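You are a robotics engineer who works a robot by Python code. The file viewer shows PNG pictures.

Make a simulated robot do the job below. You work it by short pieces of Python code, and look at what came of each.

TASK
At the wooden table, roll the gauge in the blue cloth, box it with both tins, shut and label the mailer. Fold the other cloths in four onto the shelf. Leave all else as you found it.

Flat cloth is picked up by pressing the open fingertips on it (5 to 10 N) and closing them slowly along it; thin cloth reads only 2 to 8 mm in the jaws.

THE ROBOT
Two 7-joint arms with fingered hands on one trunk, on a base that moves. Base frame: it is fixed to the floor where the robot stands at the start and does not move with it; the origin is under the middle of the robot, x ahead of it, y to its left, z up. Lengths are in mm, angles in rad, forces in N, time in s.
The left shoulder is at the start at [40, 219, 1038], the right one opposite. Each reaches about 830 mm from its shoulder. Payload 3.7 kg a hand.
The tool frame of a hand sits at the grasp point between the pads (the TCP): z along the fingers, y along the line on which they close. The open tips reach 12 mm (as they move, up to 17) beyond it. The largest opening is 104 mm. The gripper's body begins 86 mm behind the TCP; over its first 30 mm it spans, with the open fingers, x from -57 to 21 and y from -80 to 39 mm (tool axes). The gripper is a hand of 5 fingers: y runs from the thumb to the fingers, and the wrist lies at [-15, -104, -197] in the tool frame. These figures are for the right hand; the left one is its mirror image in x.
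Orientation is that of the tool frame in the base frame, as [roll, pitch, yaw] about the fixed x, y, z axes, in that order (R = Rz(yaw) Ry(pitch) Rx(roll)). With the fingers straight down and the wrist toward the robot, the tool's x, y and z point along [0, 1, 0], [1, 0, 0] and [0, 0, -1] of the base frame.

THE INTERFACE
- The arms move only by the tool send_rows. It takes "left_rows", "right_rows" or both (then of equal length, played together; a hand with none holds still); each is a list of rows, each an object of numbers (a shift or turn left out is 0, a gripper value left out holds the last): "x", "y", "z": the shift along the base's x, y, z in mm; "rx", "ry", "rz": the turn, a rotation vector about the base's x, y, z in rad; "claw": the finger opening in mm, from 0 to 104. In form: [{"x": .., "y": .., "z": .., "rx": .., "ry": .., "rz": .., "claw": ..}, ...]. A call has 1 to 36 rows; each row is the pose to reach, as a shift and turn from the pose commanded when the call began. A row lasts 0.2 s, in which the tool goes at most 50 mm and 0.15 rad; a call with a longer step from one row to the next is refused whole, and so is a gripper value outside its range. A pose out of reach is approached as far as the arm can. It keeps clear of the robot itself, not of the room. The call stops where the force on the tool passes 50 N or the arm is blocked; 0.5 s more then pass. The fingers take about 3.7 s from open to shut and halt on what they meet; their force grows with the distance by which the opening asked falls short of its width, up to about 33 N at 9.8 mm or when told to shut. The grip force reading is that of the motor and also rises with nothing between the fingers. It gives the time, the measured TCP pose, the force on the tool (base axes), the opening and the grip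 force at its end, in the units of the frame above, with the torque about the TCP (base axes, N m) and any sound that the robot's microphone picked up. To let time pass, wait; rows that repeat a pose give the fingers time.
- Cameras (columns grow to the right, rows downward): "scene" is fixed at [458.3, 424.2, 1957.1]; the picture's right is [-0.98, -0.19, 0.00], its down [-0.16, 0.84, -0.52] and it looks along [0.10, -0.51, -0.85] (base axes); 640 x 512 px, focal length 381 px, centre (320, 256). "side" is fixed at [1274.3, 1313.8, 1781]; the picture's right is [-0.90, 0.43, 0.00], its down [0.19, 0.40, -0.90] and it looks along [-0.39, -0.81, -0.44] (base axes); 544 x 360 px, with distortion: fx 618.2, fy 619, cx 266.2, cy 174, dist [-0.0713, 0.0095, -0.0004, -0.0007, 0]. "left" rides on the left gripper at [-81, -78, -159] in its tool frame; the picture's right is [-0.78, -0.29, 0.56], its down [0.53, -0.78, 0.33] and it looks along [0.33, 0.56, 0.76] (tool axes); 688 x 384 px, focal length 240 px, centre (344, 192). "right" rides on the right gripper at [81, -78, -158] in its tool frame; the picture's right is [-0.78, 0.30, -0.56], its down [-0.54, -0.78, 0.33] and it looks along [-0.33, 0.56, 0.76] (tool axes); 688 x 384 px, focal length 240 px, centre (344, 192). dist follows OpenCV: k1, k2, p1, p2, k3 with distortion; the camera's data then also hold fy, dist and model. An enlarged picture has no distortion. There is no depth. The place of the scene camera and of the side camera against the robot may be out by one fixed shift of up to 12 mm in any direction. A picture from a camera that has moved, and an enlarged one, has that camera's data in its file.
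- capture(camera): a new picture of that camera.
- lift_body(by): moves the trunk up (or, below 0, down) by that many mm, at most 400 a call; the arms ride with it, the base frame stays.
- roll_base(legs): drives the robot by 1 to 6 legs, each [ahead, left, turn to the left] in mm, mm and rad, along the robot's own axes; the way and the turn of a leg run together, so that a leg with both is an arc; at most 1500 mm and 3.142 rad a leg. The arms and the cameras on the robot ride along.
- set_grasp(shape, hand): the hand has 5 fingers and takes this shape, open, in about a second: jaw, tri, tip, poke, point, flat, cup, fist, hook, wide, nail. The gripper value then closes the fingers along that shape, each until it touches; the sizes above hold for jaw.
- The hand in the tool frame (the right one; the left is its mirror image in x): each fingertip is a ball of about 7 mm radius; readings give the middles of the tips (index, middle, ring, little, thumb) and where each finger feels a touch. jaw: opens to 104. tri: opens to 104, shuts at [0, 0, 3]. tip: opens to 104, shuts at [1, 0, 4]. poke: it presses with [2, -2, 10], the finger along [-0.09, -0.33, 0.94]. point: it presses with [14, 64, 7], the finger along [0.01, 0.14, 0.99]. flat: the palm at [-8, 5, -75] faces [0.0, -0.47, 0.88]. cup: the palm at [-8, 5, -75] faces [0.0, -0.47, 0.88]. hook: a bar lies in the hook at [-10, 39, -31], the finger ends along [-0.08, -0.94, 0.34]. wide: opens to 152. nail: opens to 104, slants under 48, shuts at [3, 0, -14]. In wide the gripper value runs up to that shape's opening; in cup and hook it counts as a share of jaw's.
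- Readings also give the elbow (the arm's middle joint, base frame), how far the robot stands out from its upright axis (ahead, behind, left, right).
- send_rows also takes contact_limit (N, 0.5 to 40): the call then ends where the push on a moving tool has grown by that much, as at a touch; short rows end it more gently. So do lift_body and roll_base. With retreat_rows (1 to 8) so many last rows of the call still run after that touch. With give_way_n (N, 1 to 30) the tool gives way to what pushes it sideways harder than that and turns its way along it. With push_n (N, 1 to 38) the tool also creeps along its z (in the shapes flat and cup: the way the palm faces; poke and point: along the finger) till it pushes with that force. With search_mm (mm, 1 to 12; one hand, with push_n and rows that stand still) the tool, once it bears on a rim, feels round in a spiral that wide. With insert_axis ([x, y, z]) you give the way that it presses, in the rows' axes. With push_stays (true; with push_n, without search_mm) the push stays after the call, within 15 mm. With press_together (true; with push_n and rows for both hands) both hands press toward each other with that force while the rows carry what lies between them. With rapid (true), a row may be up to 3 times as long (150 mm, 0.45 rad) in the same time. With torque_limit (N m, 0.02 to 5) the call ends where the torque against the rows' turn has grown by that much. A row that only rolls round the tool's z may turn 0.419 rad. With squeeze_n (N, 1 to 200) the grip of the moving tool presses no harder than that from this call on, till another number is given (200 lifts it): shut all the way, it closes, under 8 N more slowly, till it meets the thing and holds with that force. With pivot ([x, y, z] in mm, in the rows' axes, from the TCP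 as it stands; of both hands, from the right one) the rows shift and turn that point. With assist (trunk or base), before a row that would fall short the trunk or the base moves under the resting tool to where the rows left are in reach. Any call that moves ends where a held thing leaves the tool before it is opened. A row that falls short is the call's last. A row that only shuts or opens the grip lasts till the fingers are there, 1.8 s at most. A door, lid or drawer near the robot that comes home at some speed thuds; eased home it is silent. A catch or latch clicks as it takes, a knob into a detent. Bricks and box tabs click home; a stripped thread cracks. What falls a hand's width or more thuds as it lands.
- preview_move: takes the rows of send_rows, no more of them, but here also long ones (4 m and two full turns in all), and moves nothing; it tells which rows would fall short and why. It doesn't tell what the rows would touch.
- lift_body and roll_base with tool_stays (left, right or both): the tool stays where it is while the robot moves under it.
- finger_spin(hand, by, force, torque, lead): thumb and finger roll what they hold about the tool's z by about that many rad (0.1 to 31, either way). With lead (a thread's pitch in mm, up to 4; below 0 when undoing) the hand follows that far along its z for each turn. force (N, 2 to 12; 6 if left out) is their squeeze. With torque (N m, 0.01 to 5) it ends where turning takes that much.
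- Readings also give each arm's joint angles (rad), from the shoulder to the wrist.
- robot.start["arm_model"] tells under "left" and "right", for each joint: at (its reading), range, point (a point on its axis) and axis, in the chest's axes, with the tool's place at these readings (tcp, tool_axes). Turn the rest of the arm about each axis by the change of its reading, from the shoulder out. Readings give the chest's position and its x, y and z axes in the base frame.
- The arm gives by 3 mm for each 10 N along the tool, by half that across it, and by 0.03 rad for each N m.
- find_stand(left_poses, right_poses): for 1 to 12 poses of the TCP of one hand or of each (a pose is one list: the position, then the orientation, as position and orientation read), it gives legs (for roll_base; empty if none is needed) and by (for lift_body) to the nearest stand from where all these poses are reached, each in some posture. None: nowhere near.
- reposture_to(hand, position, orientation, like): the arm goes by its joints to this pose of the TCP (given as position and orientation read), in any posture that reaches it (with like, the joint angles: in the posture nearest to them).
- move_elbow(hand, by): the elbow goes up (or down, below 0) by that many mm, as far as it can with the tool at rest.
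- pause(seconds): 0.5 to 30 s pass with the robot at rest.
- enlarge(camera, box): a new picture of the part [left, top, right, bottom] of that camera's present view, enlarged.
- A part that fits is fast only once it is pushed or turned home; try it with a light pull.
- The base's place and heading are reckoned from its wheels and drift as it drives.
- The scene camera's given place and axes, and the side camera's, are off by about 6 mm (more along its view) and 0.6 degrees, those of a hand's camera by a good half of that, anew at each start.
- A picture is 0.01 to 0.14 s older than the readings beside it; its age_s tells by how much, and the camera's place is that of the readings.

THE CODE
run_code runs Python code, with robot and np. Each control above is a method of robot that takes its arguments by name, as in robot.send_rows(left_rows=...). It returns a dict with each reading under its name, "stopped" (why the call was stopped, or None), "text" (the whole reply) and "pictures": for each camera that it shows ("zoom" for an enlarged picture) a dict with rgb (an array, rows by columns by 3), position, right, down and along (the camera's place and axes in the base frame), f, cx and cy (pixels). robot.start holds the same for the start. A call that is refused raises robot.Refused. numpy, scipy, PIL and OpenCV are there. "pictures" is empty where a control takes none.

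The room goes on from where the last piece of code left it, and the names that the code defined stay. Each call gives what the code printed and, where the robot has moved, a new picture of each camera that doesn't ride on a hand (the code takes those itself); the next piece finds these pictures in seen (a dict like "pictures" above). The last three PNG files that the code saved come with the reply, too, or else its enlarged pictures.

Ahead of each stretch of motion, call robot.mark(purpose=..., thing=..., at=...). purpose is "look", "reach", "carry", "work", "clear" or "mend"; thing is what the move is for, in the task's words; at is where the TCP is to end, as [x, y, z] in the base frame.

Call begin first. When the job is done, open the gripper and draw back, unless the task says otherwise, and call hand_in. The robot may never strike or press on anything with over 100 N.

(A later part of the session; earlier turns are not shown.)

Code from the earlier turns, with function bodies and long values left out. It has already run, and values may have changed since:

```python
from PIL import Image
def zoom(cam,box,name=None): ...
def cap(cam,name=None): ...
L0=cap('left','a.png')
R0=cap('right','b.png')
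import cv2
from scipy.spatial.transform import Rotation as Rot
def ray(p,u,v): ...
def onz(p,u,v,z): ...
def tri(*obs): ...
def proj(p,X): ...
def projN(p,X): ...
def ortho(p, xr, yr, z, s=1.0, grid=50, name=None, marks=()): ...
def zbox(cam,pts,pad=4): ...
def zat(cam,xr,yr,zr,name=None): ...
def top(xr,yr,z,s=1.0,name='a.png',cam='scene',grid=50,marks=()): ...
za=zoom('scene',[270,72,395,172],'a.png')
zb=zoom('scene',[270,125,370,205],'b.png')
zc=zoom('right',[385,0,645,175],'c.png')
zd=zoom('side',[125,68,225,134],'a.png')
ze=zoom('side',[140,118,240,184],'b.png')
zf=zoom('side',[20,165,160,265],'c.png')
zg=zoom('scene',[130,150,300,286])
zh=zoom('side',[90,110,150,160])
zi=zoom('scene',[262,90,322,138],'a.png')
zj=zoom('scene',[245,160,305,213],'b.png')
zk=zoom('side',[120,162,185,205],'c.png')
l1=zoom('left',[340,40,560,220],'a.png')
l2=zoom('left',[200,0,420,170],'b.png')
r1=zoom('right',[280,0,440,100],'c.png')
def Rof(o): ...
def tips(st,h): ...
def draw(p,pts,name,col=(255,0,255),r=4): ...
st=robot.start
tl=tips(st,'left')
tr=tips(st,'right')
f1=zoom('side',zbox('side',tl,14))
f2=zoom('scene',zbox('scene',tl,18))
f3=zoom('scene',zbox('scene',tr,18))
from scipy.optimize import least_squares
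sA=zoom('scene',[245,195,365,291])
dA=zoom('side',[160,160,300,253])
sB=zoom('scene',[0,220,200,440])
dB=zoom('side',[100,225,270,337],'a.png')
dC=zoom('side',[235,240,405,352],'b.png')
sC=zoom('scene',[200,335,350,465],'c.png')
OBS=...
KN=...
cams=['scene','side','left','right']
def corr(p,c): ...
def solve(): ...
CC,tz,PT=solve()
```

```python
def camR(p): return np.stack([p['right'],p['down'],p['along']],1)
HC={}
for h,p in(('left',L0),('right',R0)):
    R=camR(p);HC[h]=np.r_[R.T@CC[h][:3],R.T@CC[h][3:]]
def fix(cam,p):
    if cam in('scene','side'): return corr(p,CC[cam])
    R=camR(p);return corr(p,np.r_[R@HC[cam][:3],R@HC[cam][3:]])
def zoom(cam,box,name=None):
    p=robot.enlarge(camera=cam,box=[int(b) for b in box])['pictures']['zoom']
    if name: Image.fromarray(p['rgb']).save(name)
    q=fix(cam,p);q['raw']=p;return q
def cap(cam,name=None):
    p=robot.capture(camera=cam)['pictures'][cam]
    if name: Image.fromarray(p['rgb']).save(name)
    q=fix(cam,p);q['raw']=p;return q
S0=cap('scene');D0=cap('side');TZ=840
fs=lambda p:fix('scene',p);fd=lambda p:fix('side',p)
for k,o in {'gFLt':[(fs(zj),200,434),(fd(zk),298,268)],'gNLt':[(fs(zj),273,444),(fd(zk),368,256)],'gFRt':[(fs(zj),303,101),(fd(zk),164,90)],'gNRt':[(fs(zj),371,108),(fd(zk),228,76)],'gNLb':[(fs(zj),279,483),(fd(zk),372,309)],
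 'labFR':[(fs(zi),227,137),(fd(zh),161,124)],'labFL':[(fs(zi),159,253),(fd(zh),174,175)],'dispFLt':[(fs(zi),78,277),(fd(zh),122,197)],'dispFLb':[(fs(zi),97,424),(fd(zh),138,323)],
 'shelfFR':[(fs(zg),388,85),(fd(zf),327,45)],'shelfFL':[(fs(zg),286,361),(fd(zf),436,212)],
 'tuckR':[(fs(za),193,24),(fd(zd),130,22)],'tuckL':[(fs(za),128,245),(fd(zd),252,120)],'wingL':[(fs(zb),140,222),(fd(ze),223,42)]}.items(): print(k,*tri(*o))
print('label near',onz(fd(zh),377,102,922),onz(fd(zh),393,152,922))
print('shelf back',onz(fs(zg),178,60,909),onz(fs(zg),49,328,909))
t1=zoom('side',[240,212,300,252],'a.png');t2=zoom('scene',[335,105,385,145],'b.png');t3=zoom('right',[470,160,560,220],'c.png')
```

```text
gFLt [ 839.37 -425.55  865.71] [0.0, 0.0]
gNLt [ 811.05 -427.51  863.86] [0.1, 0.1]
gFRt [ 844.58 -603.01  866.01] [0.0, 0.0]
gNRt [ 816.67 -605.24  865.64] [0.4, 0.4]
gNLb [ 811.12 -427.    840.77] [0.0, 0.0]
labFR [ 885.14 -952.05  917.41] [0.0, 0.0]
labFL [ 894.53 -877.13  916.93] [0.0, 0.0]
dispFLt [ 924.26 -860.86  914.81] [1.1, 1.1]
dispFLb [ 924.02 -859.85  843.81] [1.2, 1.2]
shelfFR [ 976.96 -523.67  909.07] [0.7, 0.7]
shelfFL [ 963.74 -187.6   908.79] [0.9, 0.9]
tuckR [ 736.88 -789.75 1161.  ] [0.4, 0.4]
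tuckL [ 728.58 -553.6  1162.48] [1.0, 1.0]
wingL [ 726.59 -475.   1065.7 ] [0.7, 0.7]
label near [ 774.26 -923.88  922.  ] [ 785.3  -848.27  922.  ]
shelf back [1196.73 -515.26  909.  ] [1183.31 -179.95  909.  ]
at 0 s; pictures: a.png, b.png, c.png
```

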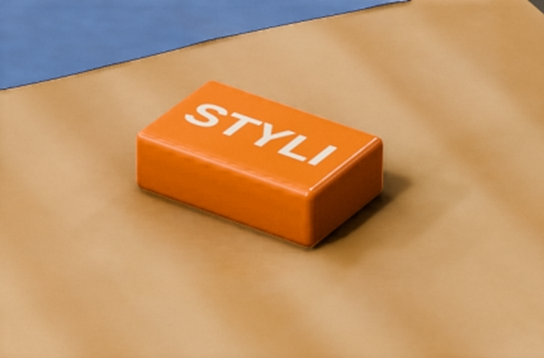

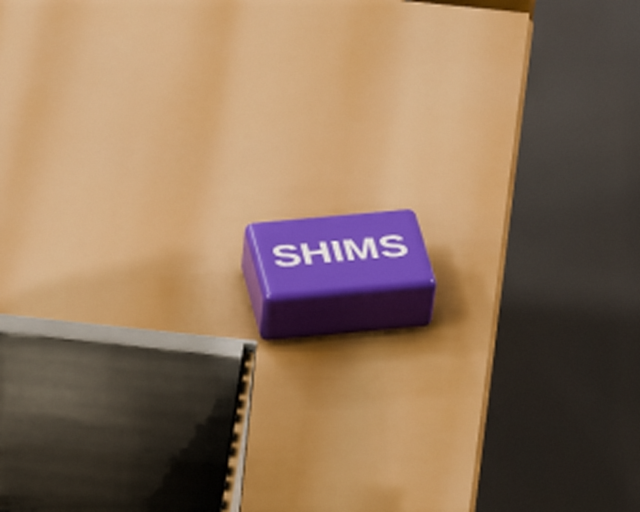

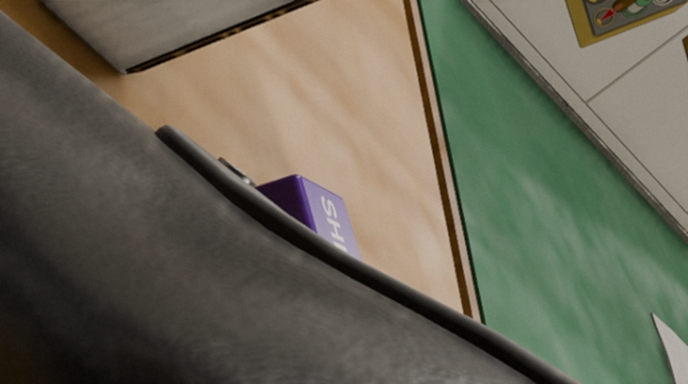

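```python
L1=fix('left',l1)
for a,b in(((210,80),(301,254)),((136,135),(238,231)),((311,193),(185,320)),((383,140),(241,350))):
    pass
# orange tin: bottom corners on the table from side view, top by height
b=onz(t1,312,247,TZ);print('b',b,onz(t1,137,187,TZ),onz(t1,383,190,TZ))
for h in(20,22,24):
    print(h,[onz(t1,*uv,TZ+h)[:2] for uv in((210,79),(135,135),(311,194),(385,139))])
print('leftcam',[onz(L1,*uv,TZ+22)[:2] for uv in((297,250),(238,230),(185,320),(238,344))])
print('purple bottom',onz(t2,262,339,TZ),onz(t2,432,325,TZ))
for h in(20,22,24):
    print(h,[onz(t2,*uv,TZ+h)[:2] for uv in((246,222),(265,296),(437,281),(415,208))])
AM=robot.start['arm_model']
def fk(h,q,cp,cR=np.eye(3)):
    m=AM[h];T=np.eye(4);pts=[];axs=[]
    for i in range(7):
        p=np.array(m['point'][i]);a=np.array(m['axis'][i]);a=a/np.linalg.norm(a)
        pts.append(T[:3,:3]@p+T[:3,3]);axs.append(T[:3,:3]@a)
        R=Rot.from_rotvec(a*(q[i]-m['at'][i])).as_matrix();M=np.eye(4);M[:3,:3]=R;M[:3,3]=p-R@p;T=T@M
    tcp=T[:3,:3]@np.array(m['tcp'])+T[:3,3];R=T[:3,:3]@np.array(m['tool_axes']).T
    return cp+cR@tcp,cR@R,np.array(pts)@cR.T+cp,np.array(axs)@cR.T
print(fk('right',st['right_joint angles'],np.array(st['chest position']))[:3])
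z=zoom('side',[330,150,544,360],'a.png');z=zoom('scene',[340,230,620,480],'b.png')
```

```text
b [595.65 -54.22 840.  ] [ 631.35 -112.14  840.  ] [558.89 -76.2  840.  ]
20 [array([ 594.23, -134.79]), array([ 632.03, -112.04]), array([596.2 , -54.29]), array([559.04, -75.14])]
22 [array([ 595.7 , -131.65]), array([ 633.43, -108.95]), array([597.67, -51.33]), array([560.59, -72.13])]
24 [array([ 597.18, -128.51]), array([ 634.82, -105.86]), array([599.15, -48.36]), array([562.15, -69.12])]
leftcam [array([ 594.5 , -133.25]), array([ 631.9 , -110.66]), array([596.12, -52.59]), array([561.57, -75.78])]
purple bottom [ 558.89 -923.06  840.  ] [ 502.58 -941.36  840.  ]
20 [array([ 570.87, -956.85]), array([ 559.2 , -920.69]), array([ 502.9 , -939.47]), array([ 514.87, -975.24])]
22 [array([ 570.68, -954.36]), array([ 559.02, -918.26]), array([ 502.82, -937.  ]), array([ 514.78, -972.71])]
24 [array([ 570.48, -951.86]), array([ 558.85, -915.83]), array([ 502.75, -934.54]), array([ 514.68, -970.19])]
(array([ 145.48, -465.94,  948.12]), array([[ 0.01,  1.  ,  0.01],
       [ 1.  , -0.01, -0.01],
       [-0.01,  0.01, -1.  ]]), array([[  40.  , -150.9 , 1038.9 ],
       [  40.  , -219.4 , 1039.  ],
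       [ 102.11, -239.63, 1108.18],
       [ 240.03, -305.49, 1270.44],
       [ 179.09, -371.8 , 1237.83],
       [  39.6 , -479.03, 1144.69],
       [  72.98, -479.56, 1101.07]]))
at 0 s; pictures: a.png, b.png
```

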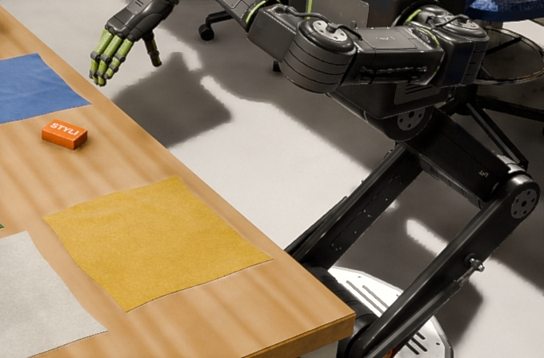

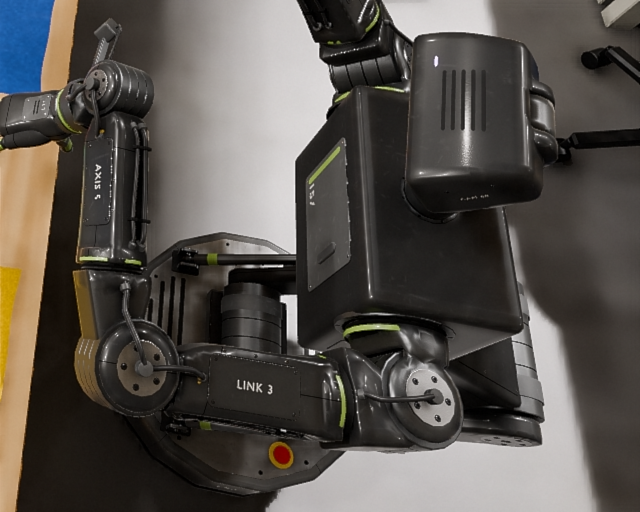

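```python
u1=zoom('right',[0,0,440,246]);im=u1['rgb'].astype(float)/255;Image.fromarray((im**0.55*255).astype(np.uint8)).save('a.png')
u2=zoom('left',[280,160,688,384]);im=u2['rgb'].astype(float)/255;Image.fromarray((im**0.55*255).astype(np.uint8)).save('b.png')
zz=z
for h in (100,200,300):
    print(h,[onz(zz,*uv,h)[:2] for uv in((128,420),(250,490),(215,233),(140,275))])
for h in (1100,1150): print('chest',[onz(zz,*uv,h)[:2] for uv in((375,310),(520,335),(360,88))])
Rc=fix('right',R0)
for h in (100,200,300): print(h,[onz(Rc,*uv,h)[:2] for uv in((132,250),(100,185),(20,153),(100,322),(30,362))])
print('chest front low', [tri((zz,297,315),(D0,405,190))])
u3=zoom('scene',[0,400,400,512],'c.png')
```

```text
100 [array([205.43, 155.93]), array([-58.96, 241.21]), array([  35.56, -305.46]), array([ 208.29, -166.39])]
200 [array([219.16, 170.47]), array([-31.09, 251.19]), array([  58.37, -266.25]), array([ 221.87, -134.61])]
300 [array([232.88, 185.01]), array([ -3.23, 261.17]), array([  81.18, -227.03]), array([ 235.44, -102.83])]
chest [array([ 88.47, 141.03]), array([-63.09, 138.56]), array([  88.98, -141.71])]
chest [array([109.95, 157.52]), array([-32.91, 155.19]), array([ 110.42, -108.97])]
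100 [array([ 147.69, -207.9 ]), array([279.55, -16.78]), array([263.33, 176.38]), array([ -42.91, -264.65]), array([-154.22, -198.42])]
200 [array([ 139.85, -225.35]), array([258.53, -53.34]), array([243.94, 120.52]), array([ -31.7 , -276.43]), array([-131.88, -216.82])]
300 [array([ 132.01, -242.81]), array([237.52, -89.9 ]), array([224.54,  64.65]), array([ -20.48, -288.22]), array([-109.54, -235.23])]
chest front low [(array([180.18,  89.38, 975.49]), [60.4, 60.4])]
at 0 s; pictures: a.png, b.png, c.png
```

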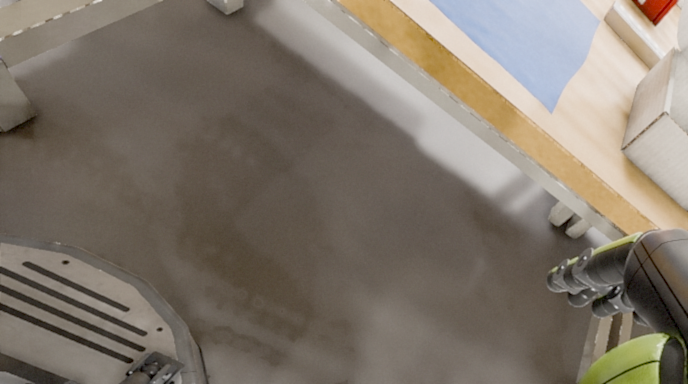

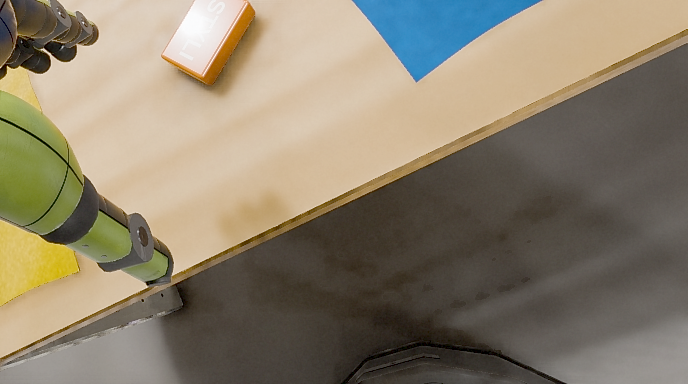

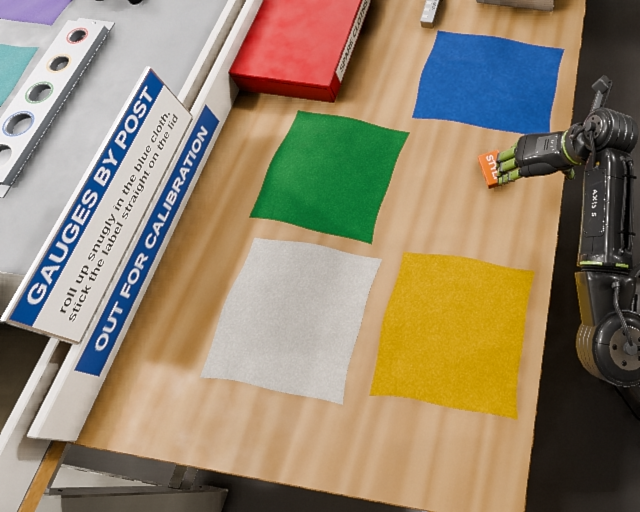

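```python
import time
zzf=fix('scene',zz['raw']) if 'raw' in zz else zz
for h in (1100,1130,1160): print('chest top',h,[onz(zzf,*uv,h)[:2] for uv in((372,312),(358,90))])
for h in (800,850,900,950): print('chest bot',h,[onz(zzf,*uv,h)[:2] for uv in((298,345),(296,163))])
print('leg',onz(u1,0,132,0),onz(u1,34,115,0),onz(u1,228,14,0),onz(u1,560,225,0),onz(u2,184,308,0))
R00=np.array([[0,1,0],[1,0,0],[0,0,-1.]])
def Rz(a): return Rot.from_euler('z',a,degrees=True).as_matrix()
def Ry(a): return Rot.from_euler('y',a,degrees=True).as_matrix()
def Rx(a): return Rot.from_euler('x',a,degrees=True).as_matrix()
def HR(yaw=0,tilt=0,lean=0):
    # tilt>0: wrist moves forward (to the fingers' side); lean>0: wrist moves left; then yaw about z
    return Rz(yaw)@Ry(tilt)@Rx(-lean)@R00
def eul(R): return Rot.from_matrix(R).as_euler('xyz')
def ik(h,p,R,base,q0,cz=1038,w=0.02):
    cp=np.array([base[0],base[1],cz]);cR=Rz(np.degrees(base[2]) if len(base)>2 else 0)
    rg=np.array(AM[h]['range']);mid=rg.mean(1);hw=(rg[:,1]-rg[:,0])/2
    def res(q):
        t,Rt,pts,_=fk(h,q,cp,cR)
        return np.r_[(t-p),200*Rot.from_matrix(Rt@R.T).as_rotvec(),1.0*((q-mid)/hw)**3,w*(q-q0)]
    s=least_squares(res,np.clip(q0,rg[:,0]+.01,rg[:,1]-.01),bounds=(rg[:,0],rg[:,1]))
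    t,Rt,pts,_=fk(h,s.x,cp,cR)
    return s.x,np.linalg.norm(s.fun[:6]),pts,np.min(hw-abs(s.x-mid))
qL=np.array(st['left_joint angles']);qR=np.array(st['right_joint angles'])
for base in((220,-350),(240,-350),(240,-320),(220,-400)):
  for cz in(1038,1120):
    print(base,cz)
    for nm,h,p,R in[('gauge','left',(828,-505,857),HR(2,10,17)),('place','left',(575,-295,860),HR(0,10,17)),('flapL','left',(512,-230,850),HR(-90)),('flapR','right',(512,-380,850),HR(90)),('flapL0','left',(520,-200,850),HR(-20)),('flapR0','right',(520,-410,850),HR(20)),('roll0','left',(575,-310,860),HR(0,-12)),('roll9','left',(760,-310,870),HR(0,50))]:
        q,e,pts,m=ik(h,np.array(p,float),R,base,qL if h=='left' else qR,cz)
        print('  ',nm,'err %.1f margin %.2f'%(e,m),q,'elb',pts[3].round(),'wr',pts[5].round())
```

```text
0.73, -97.21])]
leg [445.35 423.75   0.  ] [514.79 424.53   0.  ] [1103.83  440.52    0.  ] [1276.11 -834.28    0.  ] [441.92 417.94   0.  ]
(220, -350) 1038
   gauge err 0.0 margin 0.20 [ 1.56 -0.2  -1.46  0.74  1.2  -1.17  1.14] elb [ 566. -212. 1037.] wr [ 755. -436. 1057.]
   place err 0.0 margin 0.13 [ 1.67  0.74 -1.59  2.39  1.15 -1.35  1.82] elb [ 505.   70. 1063.] wr [ 504. -223. 1060.]
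   flapL err 0.0 margin 0.15 [ 1.26  1.08 -1.18  2.37  1.76 -1.14 -0.34] elb [419. 142. 994.] wr [ 527. -126. 1047.]
   flapR err 117.3 margin 0.00 [ 2.31 -0.4   2.57  2.36  1.48  1.68  0.04] elb [ 490. -453. 1225.] wr [ 516. -640. 1000.]
   flapL0 err 39.7 margin 0.00 [ 2.    1.01 -1.93  2.51  1.25 -1.16  1.22] elb [ 429.  129. 1109.] wr [ 484. -155. 1062.]
   flapR0 err 126.4 margin 0.00 [ 2.39 -0.4   2.57  2.51  1.86  1.42  0.84] elb [ 473. -453. 1244.] wr [ 475. -636. 1015.]
   roll0 err 0.0 margin 0.04 [ 1.98  0.3  -1.93  2.47  0.94 -1.62  2.24] elb [ 544.  -55. 1156.] wr [ 432. -295. 1031.]
   roll9 err 0.1 margin 0.17 [ 1.63 -0.13 -1.53  0.3   1.66 -1.84  0.45] elb [ 570. -191. 1058.] wr [ 844. -295. 1077.]
(220, -350) 1120
   gauge err 0.0 margin 0.19 [ 1.39 -0.21 -1.44  0.71  1.05 -1.07  1.14] elb [ 560. -216. 1068.] wr [ 755. -436. 1057.]
   place err 0.0 margin 0.15 [ 1.3   0.74 -1.54  2.36  0.82 -1.39  1.77] elb [ 497.   70. 1054.] wr [ 504. -223. 1060.]
   flapL err 0.0 margin 0.18 [ 0.96  1.07 -1.18  2.33  1.52 -1.06 -0.43] elb [ 402.  139. 1028.] wr [ 527. -126. 1047.]
   flapR err 117.2 margin 0.00 [ 1.98 -0.4   2.57  2.21  1.64  1.69 -0.06] elb [ 537. -454. 1223.] wr [ 533. -640.  996.]
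   flapL0 err 33.6 margin 0.00 [ 1.49  1.04 -1.84  2.51  0.76 -1.18  1.28] elb [ 434.  135. 1101.] wr [ 474. -151. 1048.]
   flapR0 err 124.5 margin 0.00 [ 1.98 -0.4   2.57  2.51  2.18  1.66  0.57] elb [ 538. -454. 1222.] wr [ 447. -636. 1012.]
   roll0 err 0.0 margin 0.10 [ 1.59  0.31 -1.98  2.41  0.56 -1.78  2.17] elb [ 566.  -49. 1118.] wr [ 432. -295. 1031.]
   roll9 err 0.1 margin 0.25 [ 1.48 -0.14 -1.47  0.29  1.53 -1.73  0.43] elb [ 569. -193. 1095.] wr [ 844. -295. 1077.]
(240, -350) 1038
   gauge err 0.0 margin 0.26 [ 1.56 -0.14 -1.48  0.91  1.18 -1.2   1.25] elb [ 590. -193. 1037.] wr [ 755. -436. 1057.]
   place err 0.0 margin 0.06 [ 1.69  0.74 -1.6   2.45  1.15 -1.37  1.9 ] elb [ 525.   70. 1068.] wr [ 504. -223. 1060.]
   flapL err 0.0 margin 0.07 [ 1.25  1.11 -1.18  2.44  1.74 -1.13 -0.3 ] elb [431. 147. 996.] wr [ 527. -126. 1047.]
   flapR err 116.1 margin 0.00 [ 2.33 -0.4   2.57  2.48  1.49  1.66 -0.06] elb [ 504. -453. 1232.] wr [ 503. -637. 1003.]
   flapL0 err 53.0 margin 0.00 [ 2.08  0.98 -1.99  2.51  1.33 -1.13  1.22] elb [ 450.  125. 1124.] wr [ 503. -158. 1067.]
   flapR0 err 129.9 margin 0.00 [ 2.4  -0.4   2.57  2.51  1.81  1.41  0.86] elb [ 492. -453. 1246.] wr [ 495. -636. 1016.]
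   roll0 err 1.5 margin 0.00 [ 2.03  0.24 -1.94  2.51  0.99 -1.63  2.33] elb [ 562.  -73. 1171.] wr [ 433. -297. 1032.]
   roll9 err 0.0 margin 0.24 [ 1.67  0.03 -1.68  0.66  1.85 -1.77  0.64] elb [ 595. -140. 1069.] wr [ 844. -295. 1077.]
(240, -350) 1120
   gauge err 0.0 margin 0.25 [ 1.38 -0.15 -1.46  0.88  1.01 -1.12  1.25] elb [ 584. -197. 1064.] wr [ 755. -436. 1057.]
   place err 0.0 margin 0.08 [ 1.3   0.74 -1.56  2.43  0.8  -1.42  1.83] elb [ 517.   70. 1054.] wr [ 504. -223. 1060.]
   flapL err 0.0 margin 0.11 [ 0.93  1.1  -1.17  2.4   1.48 -1.05 -0.39] elb [ 413.  144. 1029.] wr [ 527. -126. 1047.]
   flapR err 117.6 margin 0.00 [ 1.98 -0.4   2.57  2.32  1.66  1.7  -0.17] elb [ 557. -454. 1224.] wr [ 521. -640. 1000.]
   flapL0 err 47.6 margin 0.00 [ 1.53  1.04 -1.88  2.51  0.81 -1.16  1.28] elb [ 457.  134. 1106.] wr [ 494. -151. 1048.]
   flapR0 err 125.5 margin 0.00 [ 1.95 -0.4   2.57  2.51  2.17  1.66  0.56] elb [ 561. -454. 1214.] wr [ 463. -636. 1006.]
   roll0 err 0.0 margin 0.05 [ 1.63  0.24 -2.04  2.46  0.6  -1.81  2.28] elb [ 591.  -70. 1131.] wr [ 432. -295. 1031.]
   roll9 err 0.0 margin 0.33 [ 1.51  0.03 -1.63  0.66  1.71 -1.67  0.63] elb [ 596. -140. 1100.] wr [ 844. -295. 1077.]
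(240, -320) 1038
   gauge err 0.0 margin 0.14 [ 1.57 -0.26 -1.48  0.74  1.19 -1.18  1.21] elb [ 580. -200. 1039.] wr [ 755. -436. 1057.]
   place err 0.0 margin 0.11 [ 1.73  0.61 -1.63  2.41  1.14 -1.38  1.98] elb [ 547.   67. 1079.] wr [ 504. -223. 1060.]
   flapL err 0.0 margin 0.08 [ 1.31  0.99 -1.24  2.43  1.66 -1.11 -0.17] elb [463. 156. 995.] wr [ 527. -126. 1047.]
   flapR err 92.5 margin 0.00 [ 2.37 -0.4   2.57  2.46  1.46  1.6  -0.02] elb [ 498. -423. 1239.] wr [ 509. -608. 1011.]
   flapL0 err 48.5 margin 0.00 [ 2.07  0.78 -1.95  2.51  1.29 -1.18  1.44] elb [ 492.  111. 1145.] wr [ 493. -172. 1067.]
   flapR0 err 109.8 margin 0.00 [ 2.45 -0.4   2.57  2.51  1.79  1.33  0.89] elb [ 481. -423. 1256.] wr [ 496. -606. 1026.]
   roll0 err 0.0 margin 0.07 [ 2.04  0.13 -1.92  2.44  1.03 -1.62  2.36] elb [ 565.  -77. 1176.] wr [ 432. -295. 1031.]
   roll9 err 0.0 margin 0.21 [ 1.65 -0.08 -1.63  0.53  1.8  -1.79  0.63] elb [ 593. -144. 1063.] wr [ 844. -295. 1077.]
(240, -320) 1120
   gauge err 0.0 margin 0.13 [ 1.39 -0.27 -1.46  0.71  1.03 -1.09  1.21] elb [ 575. -204. 1069.] wr [ 755. -436. 1057.]
   place err 0.0 margin 0.13 [ 1.35  0.62 -1.61  2.38  0.8  -1.44  1.92] elb [ 542.   68. 1060.] wr [ 504. -223. 1060.]
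   flapL err 0.0 margin 0.12 [ 0.99  0.98 -1.24  2.4   1.39 -1.06 -0.26] elb [ 442.  154. 1020.] wr [ 527. -126. 1047.]
   flapR err 93.8 margin 0.00 [ 2.02 -0.4   2.57  2.34  1.64  1.64 -0.16] elb [ 553. -424. 1234.] wr [ 521. -610. 1010.]
   flapL0 err 43.2 margin 0.00 [ 1.54  0.82 -1.88  2.51  0.78 -1.3   1.47] elb [ 508.  121. 1106.] wr [ 485. -166. 1050.]
   flapR0 err 104.7 margin 0.00 [ 1.98 -0.4   2.57  2.51  2.17  1.58  0.57] elb [ 557. -424. 1225.] wr [ 467. -606. 1013.]
   roll0 err 0.0 margin 0.13 [ 1.67  0.12 -2.03  2.38  0.69 -1.79  2.34] elb [ 595.  -79. 1143.] wr [ 432. -295. 1031.]
   roll9 err 0.0 margin 0.32 [ 1.5  -0.08 -1.58  0.52  1.67 -1.69  0.61] elb [ 593. -145. 1097.] wr [ 844. -295. 1077.]
(220, -400) 1038
   gauge err 0.0 margin 0.39 [ 1.55 -0.02 -1.45  0.97  1.19 -1.2   1.18] elb [ 576. -204. 1033.] wr [ 755. -436. 1057.]
   place err 0.0 margin 0.08 [ 1.6   0.95 -1.51  2.43  1.18 -1.33  1.66] elb [ 460.   67. 1046.] wr [ 504. -223. 1060.]
   flapL err 0.0 margin 0.17 [ 1.14  1.25 -1.06  2.35  1.88 -1.18 -0.55] elb [368. 117. 999.] wr [ 527. -126. 1047.]
   flapR err 158.1 margin 0.00 [ 2.25 -0.4   2.57  2.37  1.52  1.77 -0.  ] elb [ 500. -503. 1212.] wr [ 512. -690.  986.]
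   flapL0 err 38.5 margin 0.00 [ 2.02  1.32 -1.96  2.51  1.32 -1.11  0.89] elb [ 349.  124. 1073.] wr [ 482. -138. 1059.]
   flapR0 err 163.1 margin 0.00 [ 2.32 -0.4   2.57  2.51  1.89  1.55  0.8 ] elb [ 487. -503. 1228.] wr [ 472. -686.  999.]
   roll0 err 14.3 margin 0.00 [ 1.98  0.48 -1.95  2.51  0.92 -1.58  2.1 ] elb [ 527.  -48. 1147.] wr [ 447. -308. 1037.]
   roll9 err 0.0 margin 0.21 [ 1.66  0.07 -1.67  0.56  1.8  -1.8   0.5 ] elb [ 576. -177. 1065.] wr [ 844. -295. 1077.]
(220, -400) 1120
   gauge err 0.0 margin 0.37 [ 1.37 -0.03 -1.42  0.94  1.03 -1.11  1.18] elb [ 570. -208. 1060.] wr [ 755. -436. 1057.]
   place err 0.0 margin 0.10 [ 1.2   0.94 -1.43  2.41  0.85 -1.33  1.62] elb [ 449.   65. 1050.] wr [ 504. -223. 1060.]
   flapL err 0.0 margin 0.20 [ 0.83  1.23 -1.04  2.31  1.65 -1.06 -0.65] elb [ 357.  114. 1045.] wr [ 527. -126. 1047.]
   flapR err 157.5 margin 0.00 [ 1.91 -0.4   2.57  2.13  1.66  1.78 -0.02] elb [ 544. -504. 1203.] wr [ 547. -688.  975.]
   flapL0 err 31.7 margin 0.00 [ 1.51  1.34 -1.88  2.51  0.82 -0.97  1.02] elb [ 350.  125. 1109.] wr [ 470. -136. 1046.]
   flapR0 err 162.5 margin 0.00 [ 1.93 -0.4   2.57  2.51  2.16  1.76  0.55] elb [ 542. -504. 1209.] wr [ 441. -686. 1003.]
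   roll0 err 1.2 margin 0.00 [ 1.43  0.57 -1.88  2.51  0.4  -1.79  1.95] elb [ 532.  -24. 1075.] wr [ 433. -296. 1031.]
   roll9 err 0.0 margin 0.31 [ 1.5   0.07 -1.6   0.55  1.67 -1.7   0.49] elb [ 576. -177. 1099.] wr [ 844. -295. 1077.]
at 0 s; pictures: none, as the robot has not moved
```

```python
print('chest',onz(zzf,372,312,1130),onz(zzf,298,345,850),onz(zzf,298,345,900))
rng=np.random.default_rng(0)
def ikall(h,p,R,base,cz=1038,n=25):
    rg=np.array(AM[h]['range']);out=[]
    for i in range(n):
        q,e,pts,m=ik(h,np.array(p,float),R,base,rng.uniform(rg[:,0],rg[:,1]),cz,w=0.001)
        if e<2 and not any(np.abs(q-o[0]).max()<0.5 for o in out): out.append((q,pts,m))
    for q,pts,m in out: print('  m %.2f'%m,q,'elb',pts[3].round())
print('start R');ikall('right',st['right_position'],Rof(st['right_orientation']),(0,0))
print('flapR');ikall('right',(512,-380,850),HR(90),(220,-350))
print('R0');ikall('right',(650,-500,850),HR(0),(200,-350))
print(robot.find_stand(right_poses=[[512,-380,850,*eul(HR(90))]],left_poses=[[512,-230,850,*eul(HR(-90))],[828,-505,857,*eul(HR(2,10,17))]])['text'])
```

```text
chest [ 104.6   153.64 1130.  ] [ 88.21 127.1  850.  ] [104.91 140.53 900.  ]
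start R
  m 0.01 [ 1.79  2.52 -1.16  2.31 -1.22  1.44  2.99] elb [-204. -418.  993.]
  m 0.20 [ 2.51  0.2   1.33  2.31 -1.89 -1.51 -2.53] elb [ 217. -298. 1289.]
  m 0.16 [-0.87  0.77  1.89  2.32  1.78 -1.85 -0.03] elb [-130. -451.  905.]
  m 0.11 [ 1.97  2.46 -1.18  2.31  1.86 -1.6  -0.1 ] elb [-180. -432.  955.]
  m 0.20 [2.47 0.2  1.32 2.31 1.26 1.54 0.6 ] elb [ 225. -301. 1283.]
flapR
  m 0.00 [-0.88  2.57  0.84  2.32 -1.09  0.35  2.85] elb [ 478. -728. 1204.]
  m 0.00 [ 0.7   0.32 -0.56  2.32 -1.85  1.86  3.  ] elb [ 469. -659.  819.]
  m 0.19 [ 1.37  0.76 -1.32  2.32  1.56 -1.1  -0.03] elb [ 498. -772.  996.]
  m 0.00 [ 2.1   0.67 -2.11  2.32 -1.29  0.52  3.  ] elb [ 487. -752. 1161.]
R0
  m 0.31 [ 1.74  0.86 -1.73  2.21 -2.15  1.36 -1.7 ] elb [ 459. -794. 1073.]
  m 0.31 [ 1.64  0.86 -1.62  2.21  0.97 -1.42  1.4 ] elb [ 460. -796. 1053.]
  m 0.12 [-0.94  2.44  0.86  2.21  1.08 -1.02  1.65] elb [ 450. -760. 1178.]
  m 0.12 [-0.93  2.45  0.85  2.21 -2.06  1.01 -1.48] elb [ 450. -758. 1181.]
legs: [[300.0, -450.0, 0.0]]
by: 100.0
at 0 s; pictures: scene, side
```

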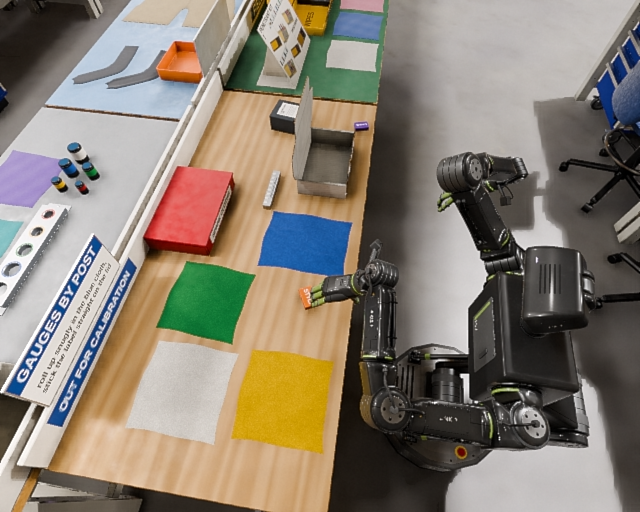

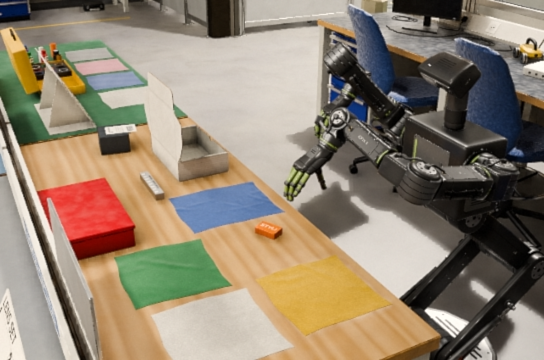

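```python
qg=np.array([1.6,0.8,-1.6,2.2,1.0,-1.4,1.4])
def chk(base,cz,items):
    print('base',base,cz)
    for nm,h,p,R in items:
        q,e,pts,m=ik(h,np.array(p,float),R,base,qg,cz)
        print('  ',nm,'err %.0f m %.2f'%(e,m),q,'elb',pts[3].round(),'wr',pts[5].round())
for cz in(1038,1118): chk((0,0),cz,[('wait','right',(340,-290,cz-100),HR(20)),('wait','right',(360,-250,cz-90),HR(10))])
for b in((140,-305),(170,-305)):
  chk(b,1118,[('fL','left',(530,-220,850),HR(0,0,8)),('fR','right',(530,-390,850),HR(0,0,-8)),('fR2','right',(645,-390,860),HR(0,40,-8)),('roll0','left',(617,-310,860),HR(0,-12)),('roll9','left',(640,-310,865),HR(0,52))])
print(qR)
```

```text
base (0, 0) 1038
   wait err 0 m 0.12 [ 0.53  1.78 -0.2   2.4   1.66 -1.08  0.48] elb [  25. -529. 1102.] wr [ 247. -340. 1135.]
   wait err 0 m 0.09 [ 1.76  1.37 -1.29  2.42  1.45 -1.44  0.89] elb [ 117. -525. 1060.] wr [ 260. -283. 1145.]
base (0, 0) 1118
   wait err 0 m 0.12 [ 0.53  1.78 -0.2   2.4   1.66 -1.08  0.48] elb [  25. -529. 1182.] wr [ 247. -340. 1215.]
   wait err 0 m 0.09 [ 1.76  1.37 -1.29  2.42  1.45 -1.44  0.89] elb [ 117. -525. 1140.] wr [ 260. -283. 1225.]
base (140, -305) 1118
   fL err 0 m 0.17 [ 1.29  0.74 -1.59  2.35  0.63 -1.48  1.68] elb [ 416.  116. 1050.] wr [ 426. -178. 1043.]
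   fR err 0 m 0.16 [ 1.28  0.75 -1.58  2.35  0.62 -1.47  1.67] elb [ 413. -725. 1049.] wr [ 426. -432. 1043.]
   fR2 err 0 m 0.56 [ 1.5   0.42 -1.6   1.24  1.64 -1.45  0.9 ] elb [ 476. -633. 1098.] wr [ 689. -432. 1075.]
   roll0 err 0 m 0.44 [ 1.41  0.32 -1.7   1.96  0.51 -1.57  1.72] elb [ 482.   -4. 1067.] wr [ 474. -295. 1031.]
   roll9 err 0 m 0.32 [ 1.49 -0.07 -1.62  0.62  1.73 -1.69  0.69] elb [ 493. -125. 1094.] wr [ 731. -295. 1069.]
base (170, -305) 1118
   fL err 0 m 0.07 [ 1.3   0.74 -1.64  2.44  0.6  -1.54  1.77] elb [ 448.  115. 1052.] wr [ 426. -178. 1043.]
   fR err 0 m 0.07 [ 1.29  0.75 -1.63  2.45  0.59 -1.53  1.76] elb [ 444. -725. 1051.] wr [ 426. -432. 1043.]
   fR2 err 0 m 0.58 [ 1.51  0.49 -1.62  1.41  1.64 -1.43  1.  ] elb [ 498. -653. 1101.] wr [ 689. -432. 1075.]
   roll0 err 0 m 0.39 [ 1.47  0.3  -1.78  2.06  0.54 -1.62  1.83] elb [ 516.   -9. 1083.] wr [ 474. -295. 1031.]
   roll9 err 0 m 0.38 [ 1.52  0.05 -1.68  0.91  1.8  -1.63  0.86] elb [ 526.  -87. 1101.] wr [ 731. -295. 1069.]
[2.41 0.21 1.28 2.32 1.27 1.62 0.57]
at 0 s; pictures: none, as the robot has not moved
```

```python
ST=dict(robot.start)
def upd(r,quiet=False):
    global ST
    ST.update({k:v for k,v in r.items() if k not in('pictures',)})
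    if not quiet: show(r)
    return r
def show(r):
    print('t',r.get('time_s'),'stopped:',r.get('stopped'),'base',r.get('robot x, y, heading'),'chest',r.get('chest position'))
    for h in('left','right'):
        if h+'_position' in r: print(' ',h,r[h+'_position'],r[h+'_orientation'],'F',r[h+'_contact_force'],'w',r[h+'_gripper_width'],r[h+'_gripper_force'],'q',np.round(r[h+'_joint angles'],2),'elb',r[h+'_elbow'])
    known=('time_s','left_','right_','trunk travel','robot x','stands out','chest')
    for l in r['text'].split('\n'):
        if l and (not l.startswith(known) or 'touch' in l or 'mean' in l): print('  |',l)
robot.mark(purpose='reach',thing='blue cloth',at=[360,-260,1030])
upd(robot.lift_body(by=80))
try:
    r=upd(robot.reposture_to(hand='right',position=[360,-260,1020],orientation=list(eul(HR(10))),like=[1.76,1.3,-1.35,2.4,1.35,-1.44,0.95]))
except robot.Refused as e: print('refused',e)
```

```text
t 1.5 stopped: None base [1.2, -0.9, 0.0] chest [1.5, -1.8, 1117.1]
  left [504.2, -45.0, 1060.9] [-3.136, 0.002, 1.578] F [0.0, 0.1, 0.1] w 103.6 0.1 q [ 1.78  0.16 -1.37  1.58  1.14 -1.69  1.35] elb [347.9, 252.1, 1188.1]
  right [146.6, -467.1, 1025.1] [3.138, 0.0, 1.564] F [0.0, -0.4, 0.2] w 103.6 0.0 q [2.41 0.22 1.28 2.32 1.27 1.62 0.57] elb [240.1, -306.0, 1349.1]
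refused it found no way there; nothing moved
at 2 s; pictures: scene, side
```

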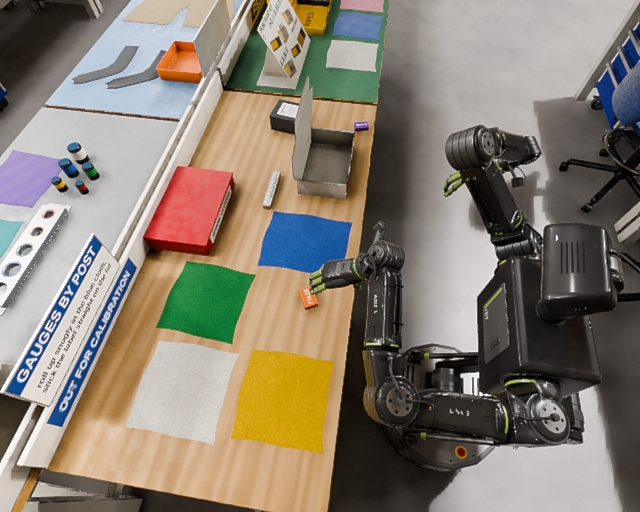

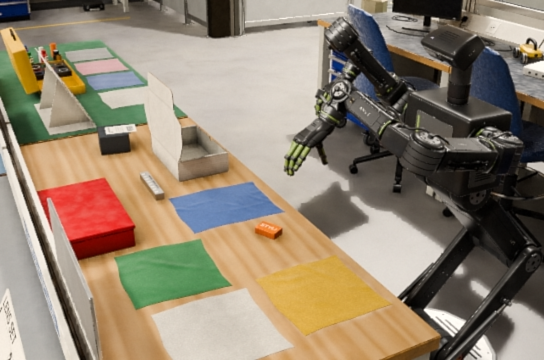

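```python
q0=np.array(ST['right_joint angles']);cp=np.array(ST['chest position'])
def jpath(h,qa,qb,n=15):
    out=[fk(h,qa+(qb-qa)*s,cp) for s in np.linspace(0,1,n)]
    T=np.array([o[0] for o in out]);a,b=T[0],T[-1];d=b-a
    s=np.clip((T-a)@d/(d@d+1e-9),0,1);dev=np.linalg.norm(T-a-s[:,None]*d,axis=1).max()
    sink=min(a[2],b[2])-T[:,2].min()
    return dev,sink,T,out
dev,sink,T,_=jpath('right',q0,np.array([1.76,1.3,-1.35,2.4,1.35,-1.44,0.95]));print(dev,sink);print(T.round()[::2])
res=[]
for k in range(400):
    p=np.array([rng.uniform(250,430),rng.uniform(-520,-230),rng.uniform(960,1100)]);R=HR(rng.uniform(-20,70),rng.uniform(-40,10),rng.uniform(-30,10))
    flip=k%2
    seed=np.array([rng.uniform(0,2),rng.uniform(0.5,1.8),rng.uniform(-1.6,0),2.2,1.2,-1.3,1.0])
    if flip: seed[4:]=[seed[4]-np.pi,1.3,1.0-np.pi]
    q,e,pts,m=ik('right',p,R,cp[:2],seed,cp[2],w=1.0)
    if e<3 and m>0.1:
        dev,sink,T,_=jpath('right',q0,q);res.append((dev,sink,flip,q,p,R,pts[3]))
for f in(0,1):
    for r_ in sorted([r for r in res if r[2]==f],key=lambda r:r[0])[:5]: print(f,round(r_[0]),round(r_[1]),r_[3],r_[4].round(),eul(r_[5]),r_[6].round())
```

```text
601.4439942417016 0.0
[[ 146. -466. 1028.]
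 [ -58. -511. 1053.]
 [-226. -428. 1184.]
 [-236. -255. 1357.]
 [ -62.  -94. 1462.]
 [ 195.  -37. 1416.]
 [ 377. -105. 1233.]
 [ 380. -244. 1019.]]
0 413 0 [-0.03  0.78  1.02  1.82  1.73 -1.8  -0.33] [ 323. -451.  986.] [ 2.73 -0.36  2.09] [  45. -454.  904.]
0 414 30 [ 0.2   0.81  1.18  2.18  1.73 -1.87 -0.21] [ 295. -415. 1096.] [2.57 0.05 2.05] [  89. -463.  920.]
0 417 0 [ 0.08  0.58  0.69  2.31  1.08 -1.44  0.06] [ 418. -363.  996.] [ 2.6  -0.18  1.72] [  77. -403.  861.]
0 424 13 [ 0.18  0.5   0.59  2.24  1.4  -1.41 -0.08] [ 419. -276. 1022.] [ 2.44 -0.29  2.14] [ 107. -381.  853.]
0 434 0 [ 0.13  0.74  0.84  1.69  1.93 -1.76 -0.99] [ 367. -422.  995.] [2.44 0.12 2.54] [  82. -445.  898.]
1 290 20 [ 0.08  0.91  0.8   2.22 -1.32  1.78 -2.78] [ 300. -315. 1036.] [ 3.   -0.51  1.98] [  68. -478.  936.]
1 337 12 [ 0.62  1.12  0.21  1.94 -1.39  1.72 -2.82] [ 380. -326. 1087.] [ 3.06 -0.4   1.98] [ 135. -507. 1021.]
1 353 0 [ 0.09  1.36  0.42  1.93 -1.79  1.64 -2.54] [ 391. -455. 1007.] [-2.99 -0.13  1.26] [  64. -531. 1061.]
1 384 6 [ 1.1   1.34 -0.49  2.01 -1.27  1.56 -2.52] [ 369. -282. 1080.] [-2.97 -0.42  1.76] [ 121. -526. 1098.]
1 387 2 [ 1.3   1.35 -0.62  1.83 -1.34  1.74 -2.82] [ 382. -356. 1097.] [-2.97 -0.23  1.84] [ 124. -526. 1113.]
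at 2 s; pictures: none, as the robot has not moved
```

```python
from scipy.optimize import minimize
rgR=np.array(AM['right']['range'])
def fkfast(h,Q,cp):
    m=AM[h];n=len(Q);R=np.tile(np.eye(3),(n,1,1));t=np.zeros((n,3));pts=[]
    for i in range(7):
        p=np.array(m['point'][i]);a=np.array(m['axis'][i]);a=a/np.linalg.norm(a)
        pts.append(R@p+t)
        Ri=Rot.from_rotvec(np.outer(Q[:,i]-m['at'][i],a)).as_matrix()
        t=t+np.einsum('nij,nj->ni',R,p-Ri@p);R=R@Ri
    return R@np.array(m['tcp'])+t+cp,R@np.array(m['tool_axes']).T,np.stack(pts,1)+cp
def segc(qa,qb):
    Q=qa+np.outer(np.linspace(0,1,13),qb-qa);T,R,pts=fkfast('right',Q,cp)
    a,b=T[0],T[-1];d=b-a;s=np.clip((T-a)@d/(d@d+1e-9),0,1);dev=np.linalg.norm(T-a-s[:,None]*d,axis=1).max()
    sink=min(a[2],b[2])-T[:,2].min()
    cam=T+R@np.array([81,-78,-158.])
    pen=0
    for X,rad in((T,90),(pts[:,5],75),(cam,50),(pts[:,3],60)):
        dx=np.maximum(np.maximum(X[:,0]-115,-130-X[:,0]),0);dy=np.maximum(abs(X[:,1])-160,0)
        pen+=np.maximum(rad-np.hypot(dx,dy),0).sum()
        pen+=np.maximum(np.minimum(X[:,0]+rad-450,940+rad-X[:,2]),0).sum()+np.maximum(X[:,1]+200,0).sum()+np.maximum(X[:,0]-560,0).sum()
    L=np.linalg.norm(np.diff(T,axis=0),axis=1).sum()
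    return dev,sink,pen,L,T
best=[]
for k in range(14):
    pf=np.array([380,-330,1030.]);qf=ik('right',pf,HR(15,-10),cp[:2],np.array([rng.uniform(0,1.8),1.2,rng.uniform(-1.5,0),2.2,1.2,-1.3,1.0]),cp[2],w=3)[0]
    def cost(qm):
        c=0
        for a,b in((q0,qm),(qm,qf)):
            dev,sink,pen,L,_=segc(a,b);c+=L+8*max(dev-165,0)+8*max(sink-30,0)+3*pen+60*np.abs(b-a).max()
        return c
    s=minimize(cost,np.clip((q0+qf)/2+rng.normal(0,0.6,7),rgR[:,0]+.15,rgR[:,1]-.15),method='Powell',bounds=list(zip(rgR[:,0]+.15,rgR[:,1]-.15)),options={'maxfev':1500})
    best.append((s.fun,s.x,qf))
best.sort(key=lambda b:b[0])
for c,qm,qf in best[:4]:
    print(round(c),qm,qf,[np.round(segc(a,b)[:4]) for a,b in((q0,qm),(qm,qf))],fk('right',qm,cp)[0].round(),fk('right',qm,cp)[2][3].round())
```

```text
1181 [-0.11 -0.06  1.78  2.07  2.52 -0.9  -1.01] [ 0.24  1.13  0.41  2.33  1.34 -1.59  0.36] [array([137.,  30.,   0., 478.]), array([102.,   0.,   0., 470.])] [  98. -553. 1078.] [   1. -220.  803.]
1514 [-1.    0.55  0.43  1.81  0.46  1.63  2.85] [ 1.02  1.77 -0.73  2.33  1.54 -0.96  0.44] [array([165.,   0.,   0., 484.]), array([170.,   0.,   0., 632.])] [ 136. -422.  999.] [-174. -391.  959.]
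1557 [-1.    0.55  0.51  1.63  0.74  1.74  1.68] [ 1.01  1.77 -0.72  2.33  1.54 -0.96  0.44] [array([160.,   0.,   0., 474.]), array([167.,   0.,   0., 704.])] [ 122. -484.  984.] [-174. -393.  960.]
1627 [-1.    0.14  0.93  1.76  0.59  1.19  1.66] [ 0.85  1.82 -0.59  2.33  1.56 -0.89  0.44] [array([140.,   0.,   0., 431.]), array([172.,   0.,   0., 814.])] [  84. -552.  990.] [-216. -280.  940.]
at 2 s; pictures: none, as the robot has not moved
```

```python
def cost2(x):
    qm,qf=x[:7],x[7:];c=0
    for a,b in((q0,qm),(qm,qf)):
        dev,sink,pen,L,T=segc(a,b);c+=L+8*max(dev-165,0)+8*max(sink-30,0)+3*pen+60*np.abs(b-a).max()
    t,R,pts,_=fk('right',qf,cp)
    c+=2*np.linalg.norm(t-[380,-320,1030])+600*np.linalg.norm(Rot.from_matrix(R@HR(15,-10).T).as_rotvec())+250*max(qf[2]+0.4,0)
    return c
lo=rgR[:,0]+.15;lo[1]=0.2;hi=rgR[:,1]-.15
x0=np.r_[best[0][1],best[0][2]];x0[1]=0.2
s=minimize(cost2,x0,method='SLSQP',bounds=list(zip(np.r_[lo,lo],np.r_[hi,hi])),options={'maxiter':150,'eps':1e-3})
qm,qf=s.x[:7],s.x[7:]
print(s.fun,qm,qf,[np.round(segc(a,b)[:4]) for a,b in((q0,qm),(qm,qf))])
for q in(qm,qf): t,R,pts,_=fk('right',q,cp);print(t,eul(R),pts[3])
print(segc(q0,qm)[4].round()[::2],segc(qm,qf)[4].round()[::2])
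```

```text
1465.7724328027625 [-0.25  0.2   1.72  1.89  2.49 -1.03 -0.76] [ 0.34  1.1   0.34  2.31  1.32 -1.63  0.36] [array([165.,  28.,   0., 581.]), array([ 72.,   0.,   0., 433.])]
[ 123.5  -576.13 1099.17] [ 1.33 -0.38  1.74] [ -36.76 -302.74  821.31]
[ 386.91 -326.54 1034.32] [ 2.96 -0.    1.83] [ 103.58 -505.83  995.83]
[[ 146. -466. 1028.]
 [  58. -573.  999.]
 [   2. -656. 1057.]
 [  16. -697. 1134.]
 [  75. -690. 1170.]
 [ 124. -644. 1149.]
 [ 123. -576. 1099.]] [[ 123. -576. 1099.]
 [ 232. -515. 1119.]
 [ 306. -441. 1125.]
 [ 351. -376. 1114.]
 [ 375. -332. 1090.]
 [ 386. -316. 1060.]
 [ 387. -327. 1034.]]
at 2 s; pictures: none, as the robot has not moved
```

```python
robot.mark(purpose='reach',thing='blue cloth',at=[387,-327,1034])
for q in(qm,qf):
    t,R,pts,_=fk('right',q,cp)
    try: r=upd(robot.reposture_to(hand='right',position=list(t),orientation=list(eul(R)),like=list(q)))
    except robot.Refused as e: print('refused',e);break
```

```text
refused it found no way there; nothing moved
at 2 s; pictures: scene, side
```

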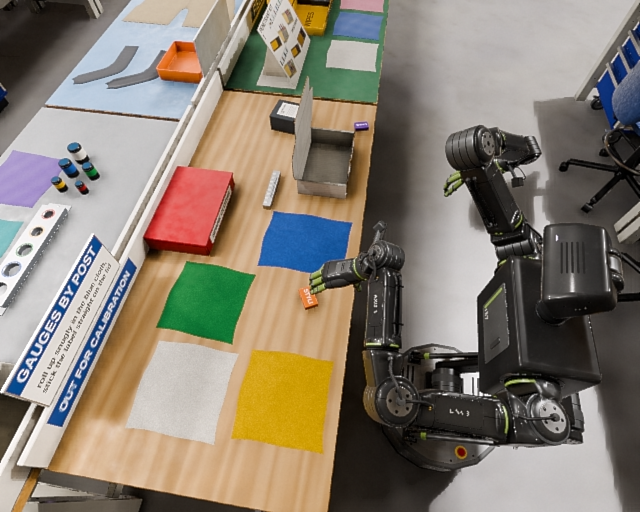

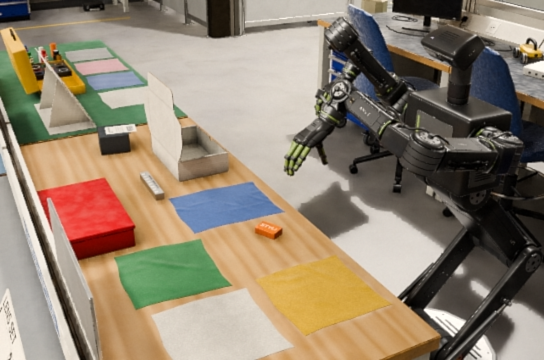

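```python
def cur(h): return np.array(ST[h+'_position'],float),Rof(ST[h+'_orientation'])
def row(p0,R0_,p,R,claw=None):
    d=np.array(p,float)-p0;rv=Rot.from_matrix(R@R0_.T).as_rotvec()
    r=dict(x=float(d[0]),y=float(d[1]),z=float(d[2]),rx=float(rv[0]),ry=float(rv[1]),rz=float(rv[2]))
    if claw is not None: r['claw']=float(claw)
    return r
def pv(h,poses):
    p0,R0_=cur(h);r=robot.preview_move(**{h+'_rows':[row(p0,R0_,p,R) for p,R in poses]});print(r['text']);return r
r=pv('right',[((360,-330,1020),HR(10)),((390,-300,950),HR(0)),((390,-150,900),HR(0))]);print(r.keys())
r=pv('right',[((400,-467,1020),HR(0)),((600,-467,1020),HR(0)),((600,-219,950),HR(0)),((400,-219,900),HR(0))])
r=pv('right',[((300,-467,1020),HR(60)),((400,-300,1020),HR(90)),((400,-100,900),HR(20))])
```

```text
right hand would fall short: row 3 (row 3: the arm would meet the robot's body; short by 152.0 mm and 0.0 rad; another posture of the arm reaches the last pose; with assist the robot looks for a place from which the rows are in reach)
right fingertips at the last pose, as now bent (base frame): [[447.0, -143.0, 899.0], [448.0, -160.0, 898.0], [448.0, -177.0, 902.0], [446.0, -192.0, 921.0], [330.0, -149.0, 899.0]]
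dict_keys(['stopped', 'text', 'right hand would fall short', 'right fingertips at the last pose, as now bent (base frame)', 'pictures'])
right hand would fall short: row 3, 4 (row 3: the arm would meet the robot's body; short by 40.0 mm and 0.0 rad; another posture of the arm reaches the last pose; with assist the robot looks for a place from which the rows are in reach)
right fingertips at the last pose, as now bent (base frame): [[457.0, -212.0, 899.0], [458.0, -229.0, 898.0], [458.0, -246.0, 902.0], [456.0, -261.0, 921.0], [340.0, -218.0, 899.0]]
right hand would fall short: row 3 (row 3: the arm would meet the robot's body; short by 135.0 mm and 0.716 rad; another posture of the arm reaches the last pose; with assist the robot looks for a place from which the rows are in reach)
right fingertips at the last pose, as now bent (base frame): [[451.0, -73.0, 899.0], [458.0, -89.0, 898.0], [464.0, -105.0, 902.0], [467.0, -120.0, 921.0], [344.0, -119.0, 899.0]]
at 2 s; pictures: scene, side
```

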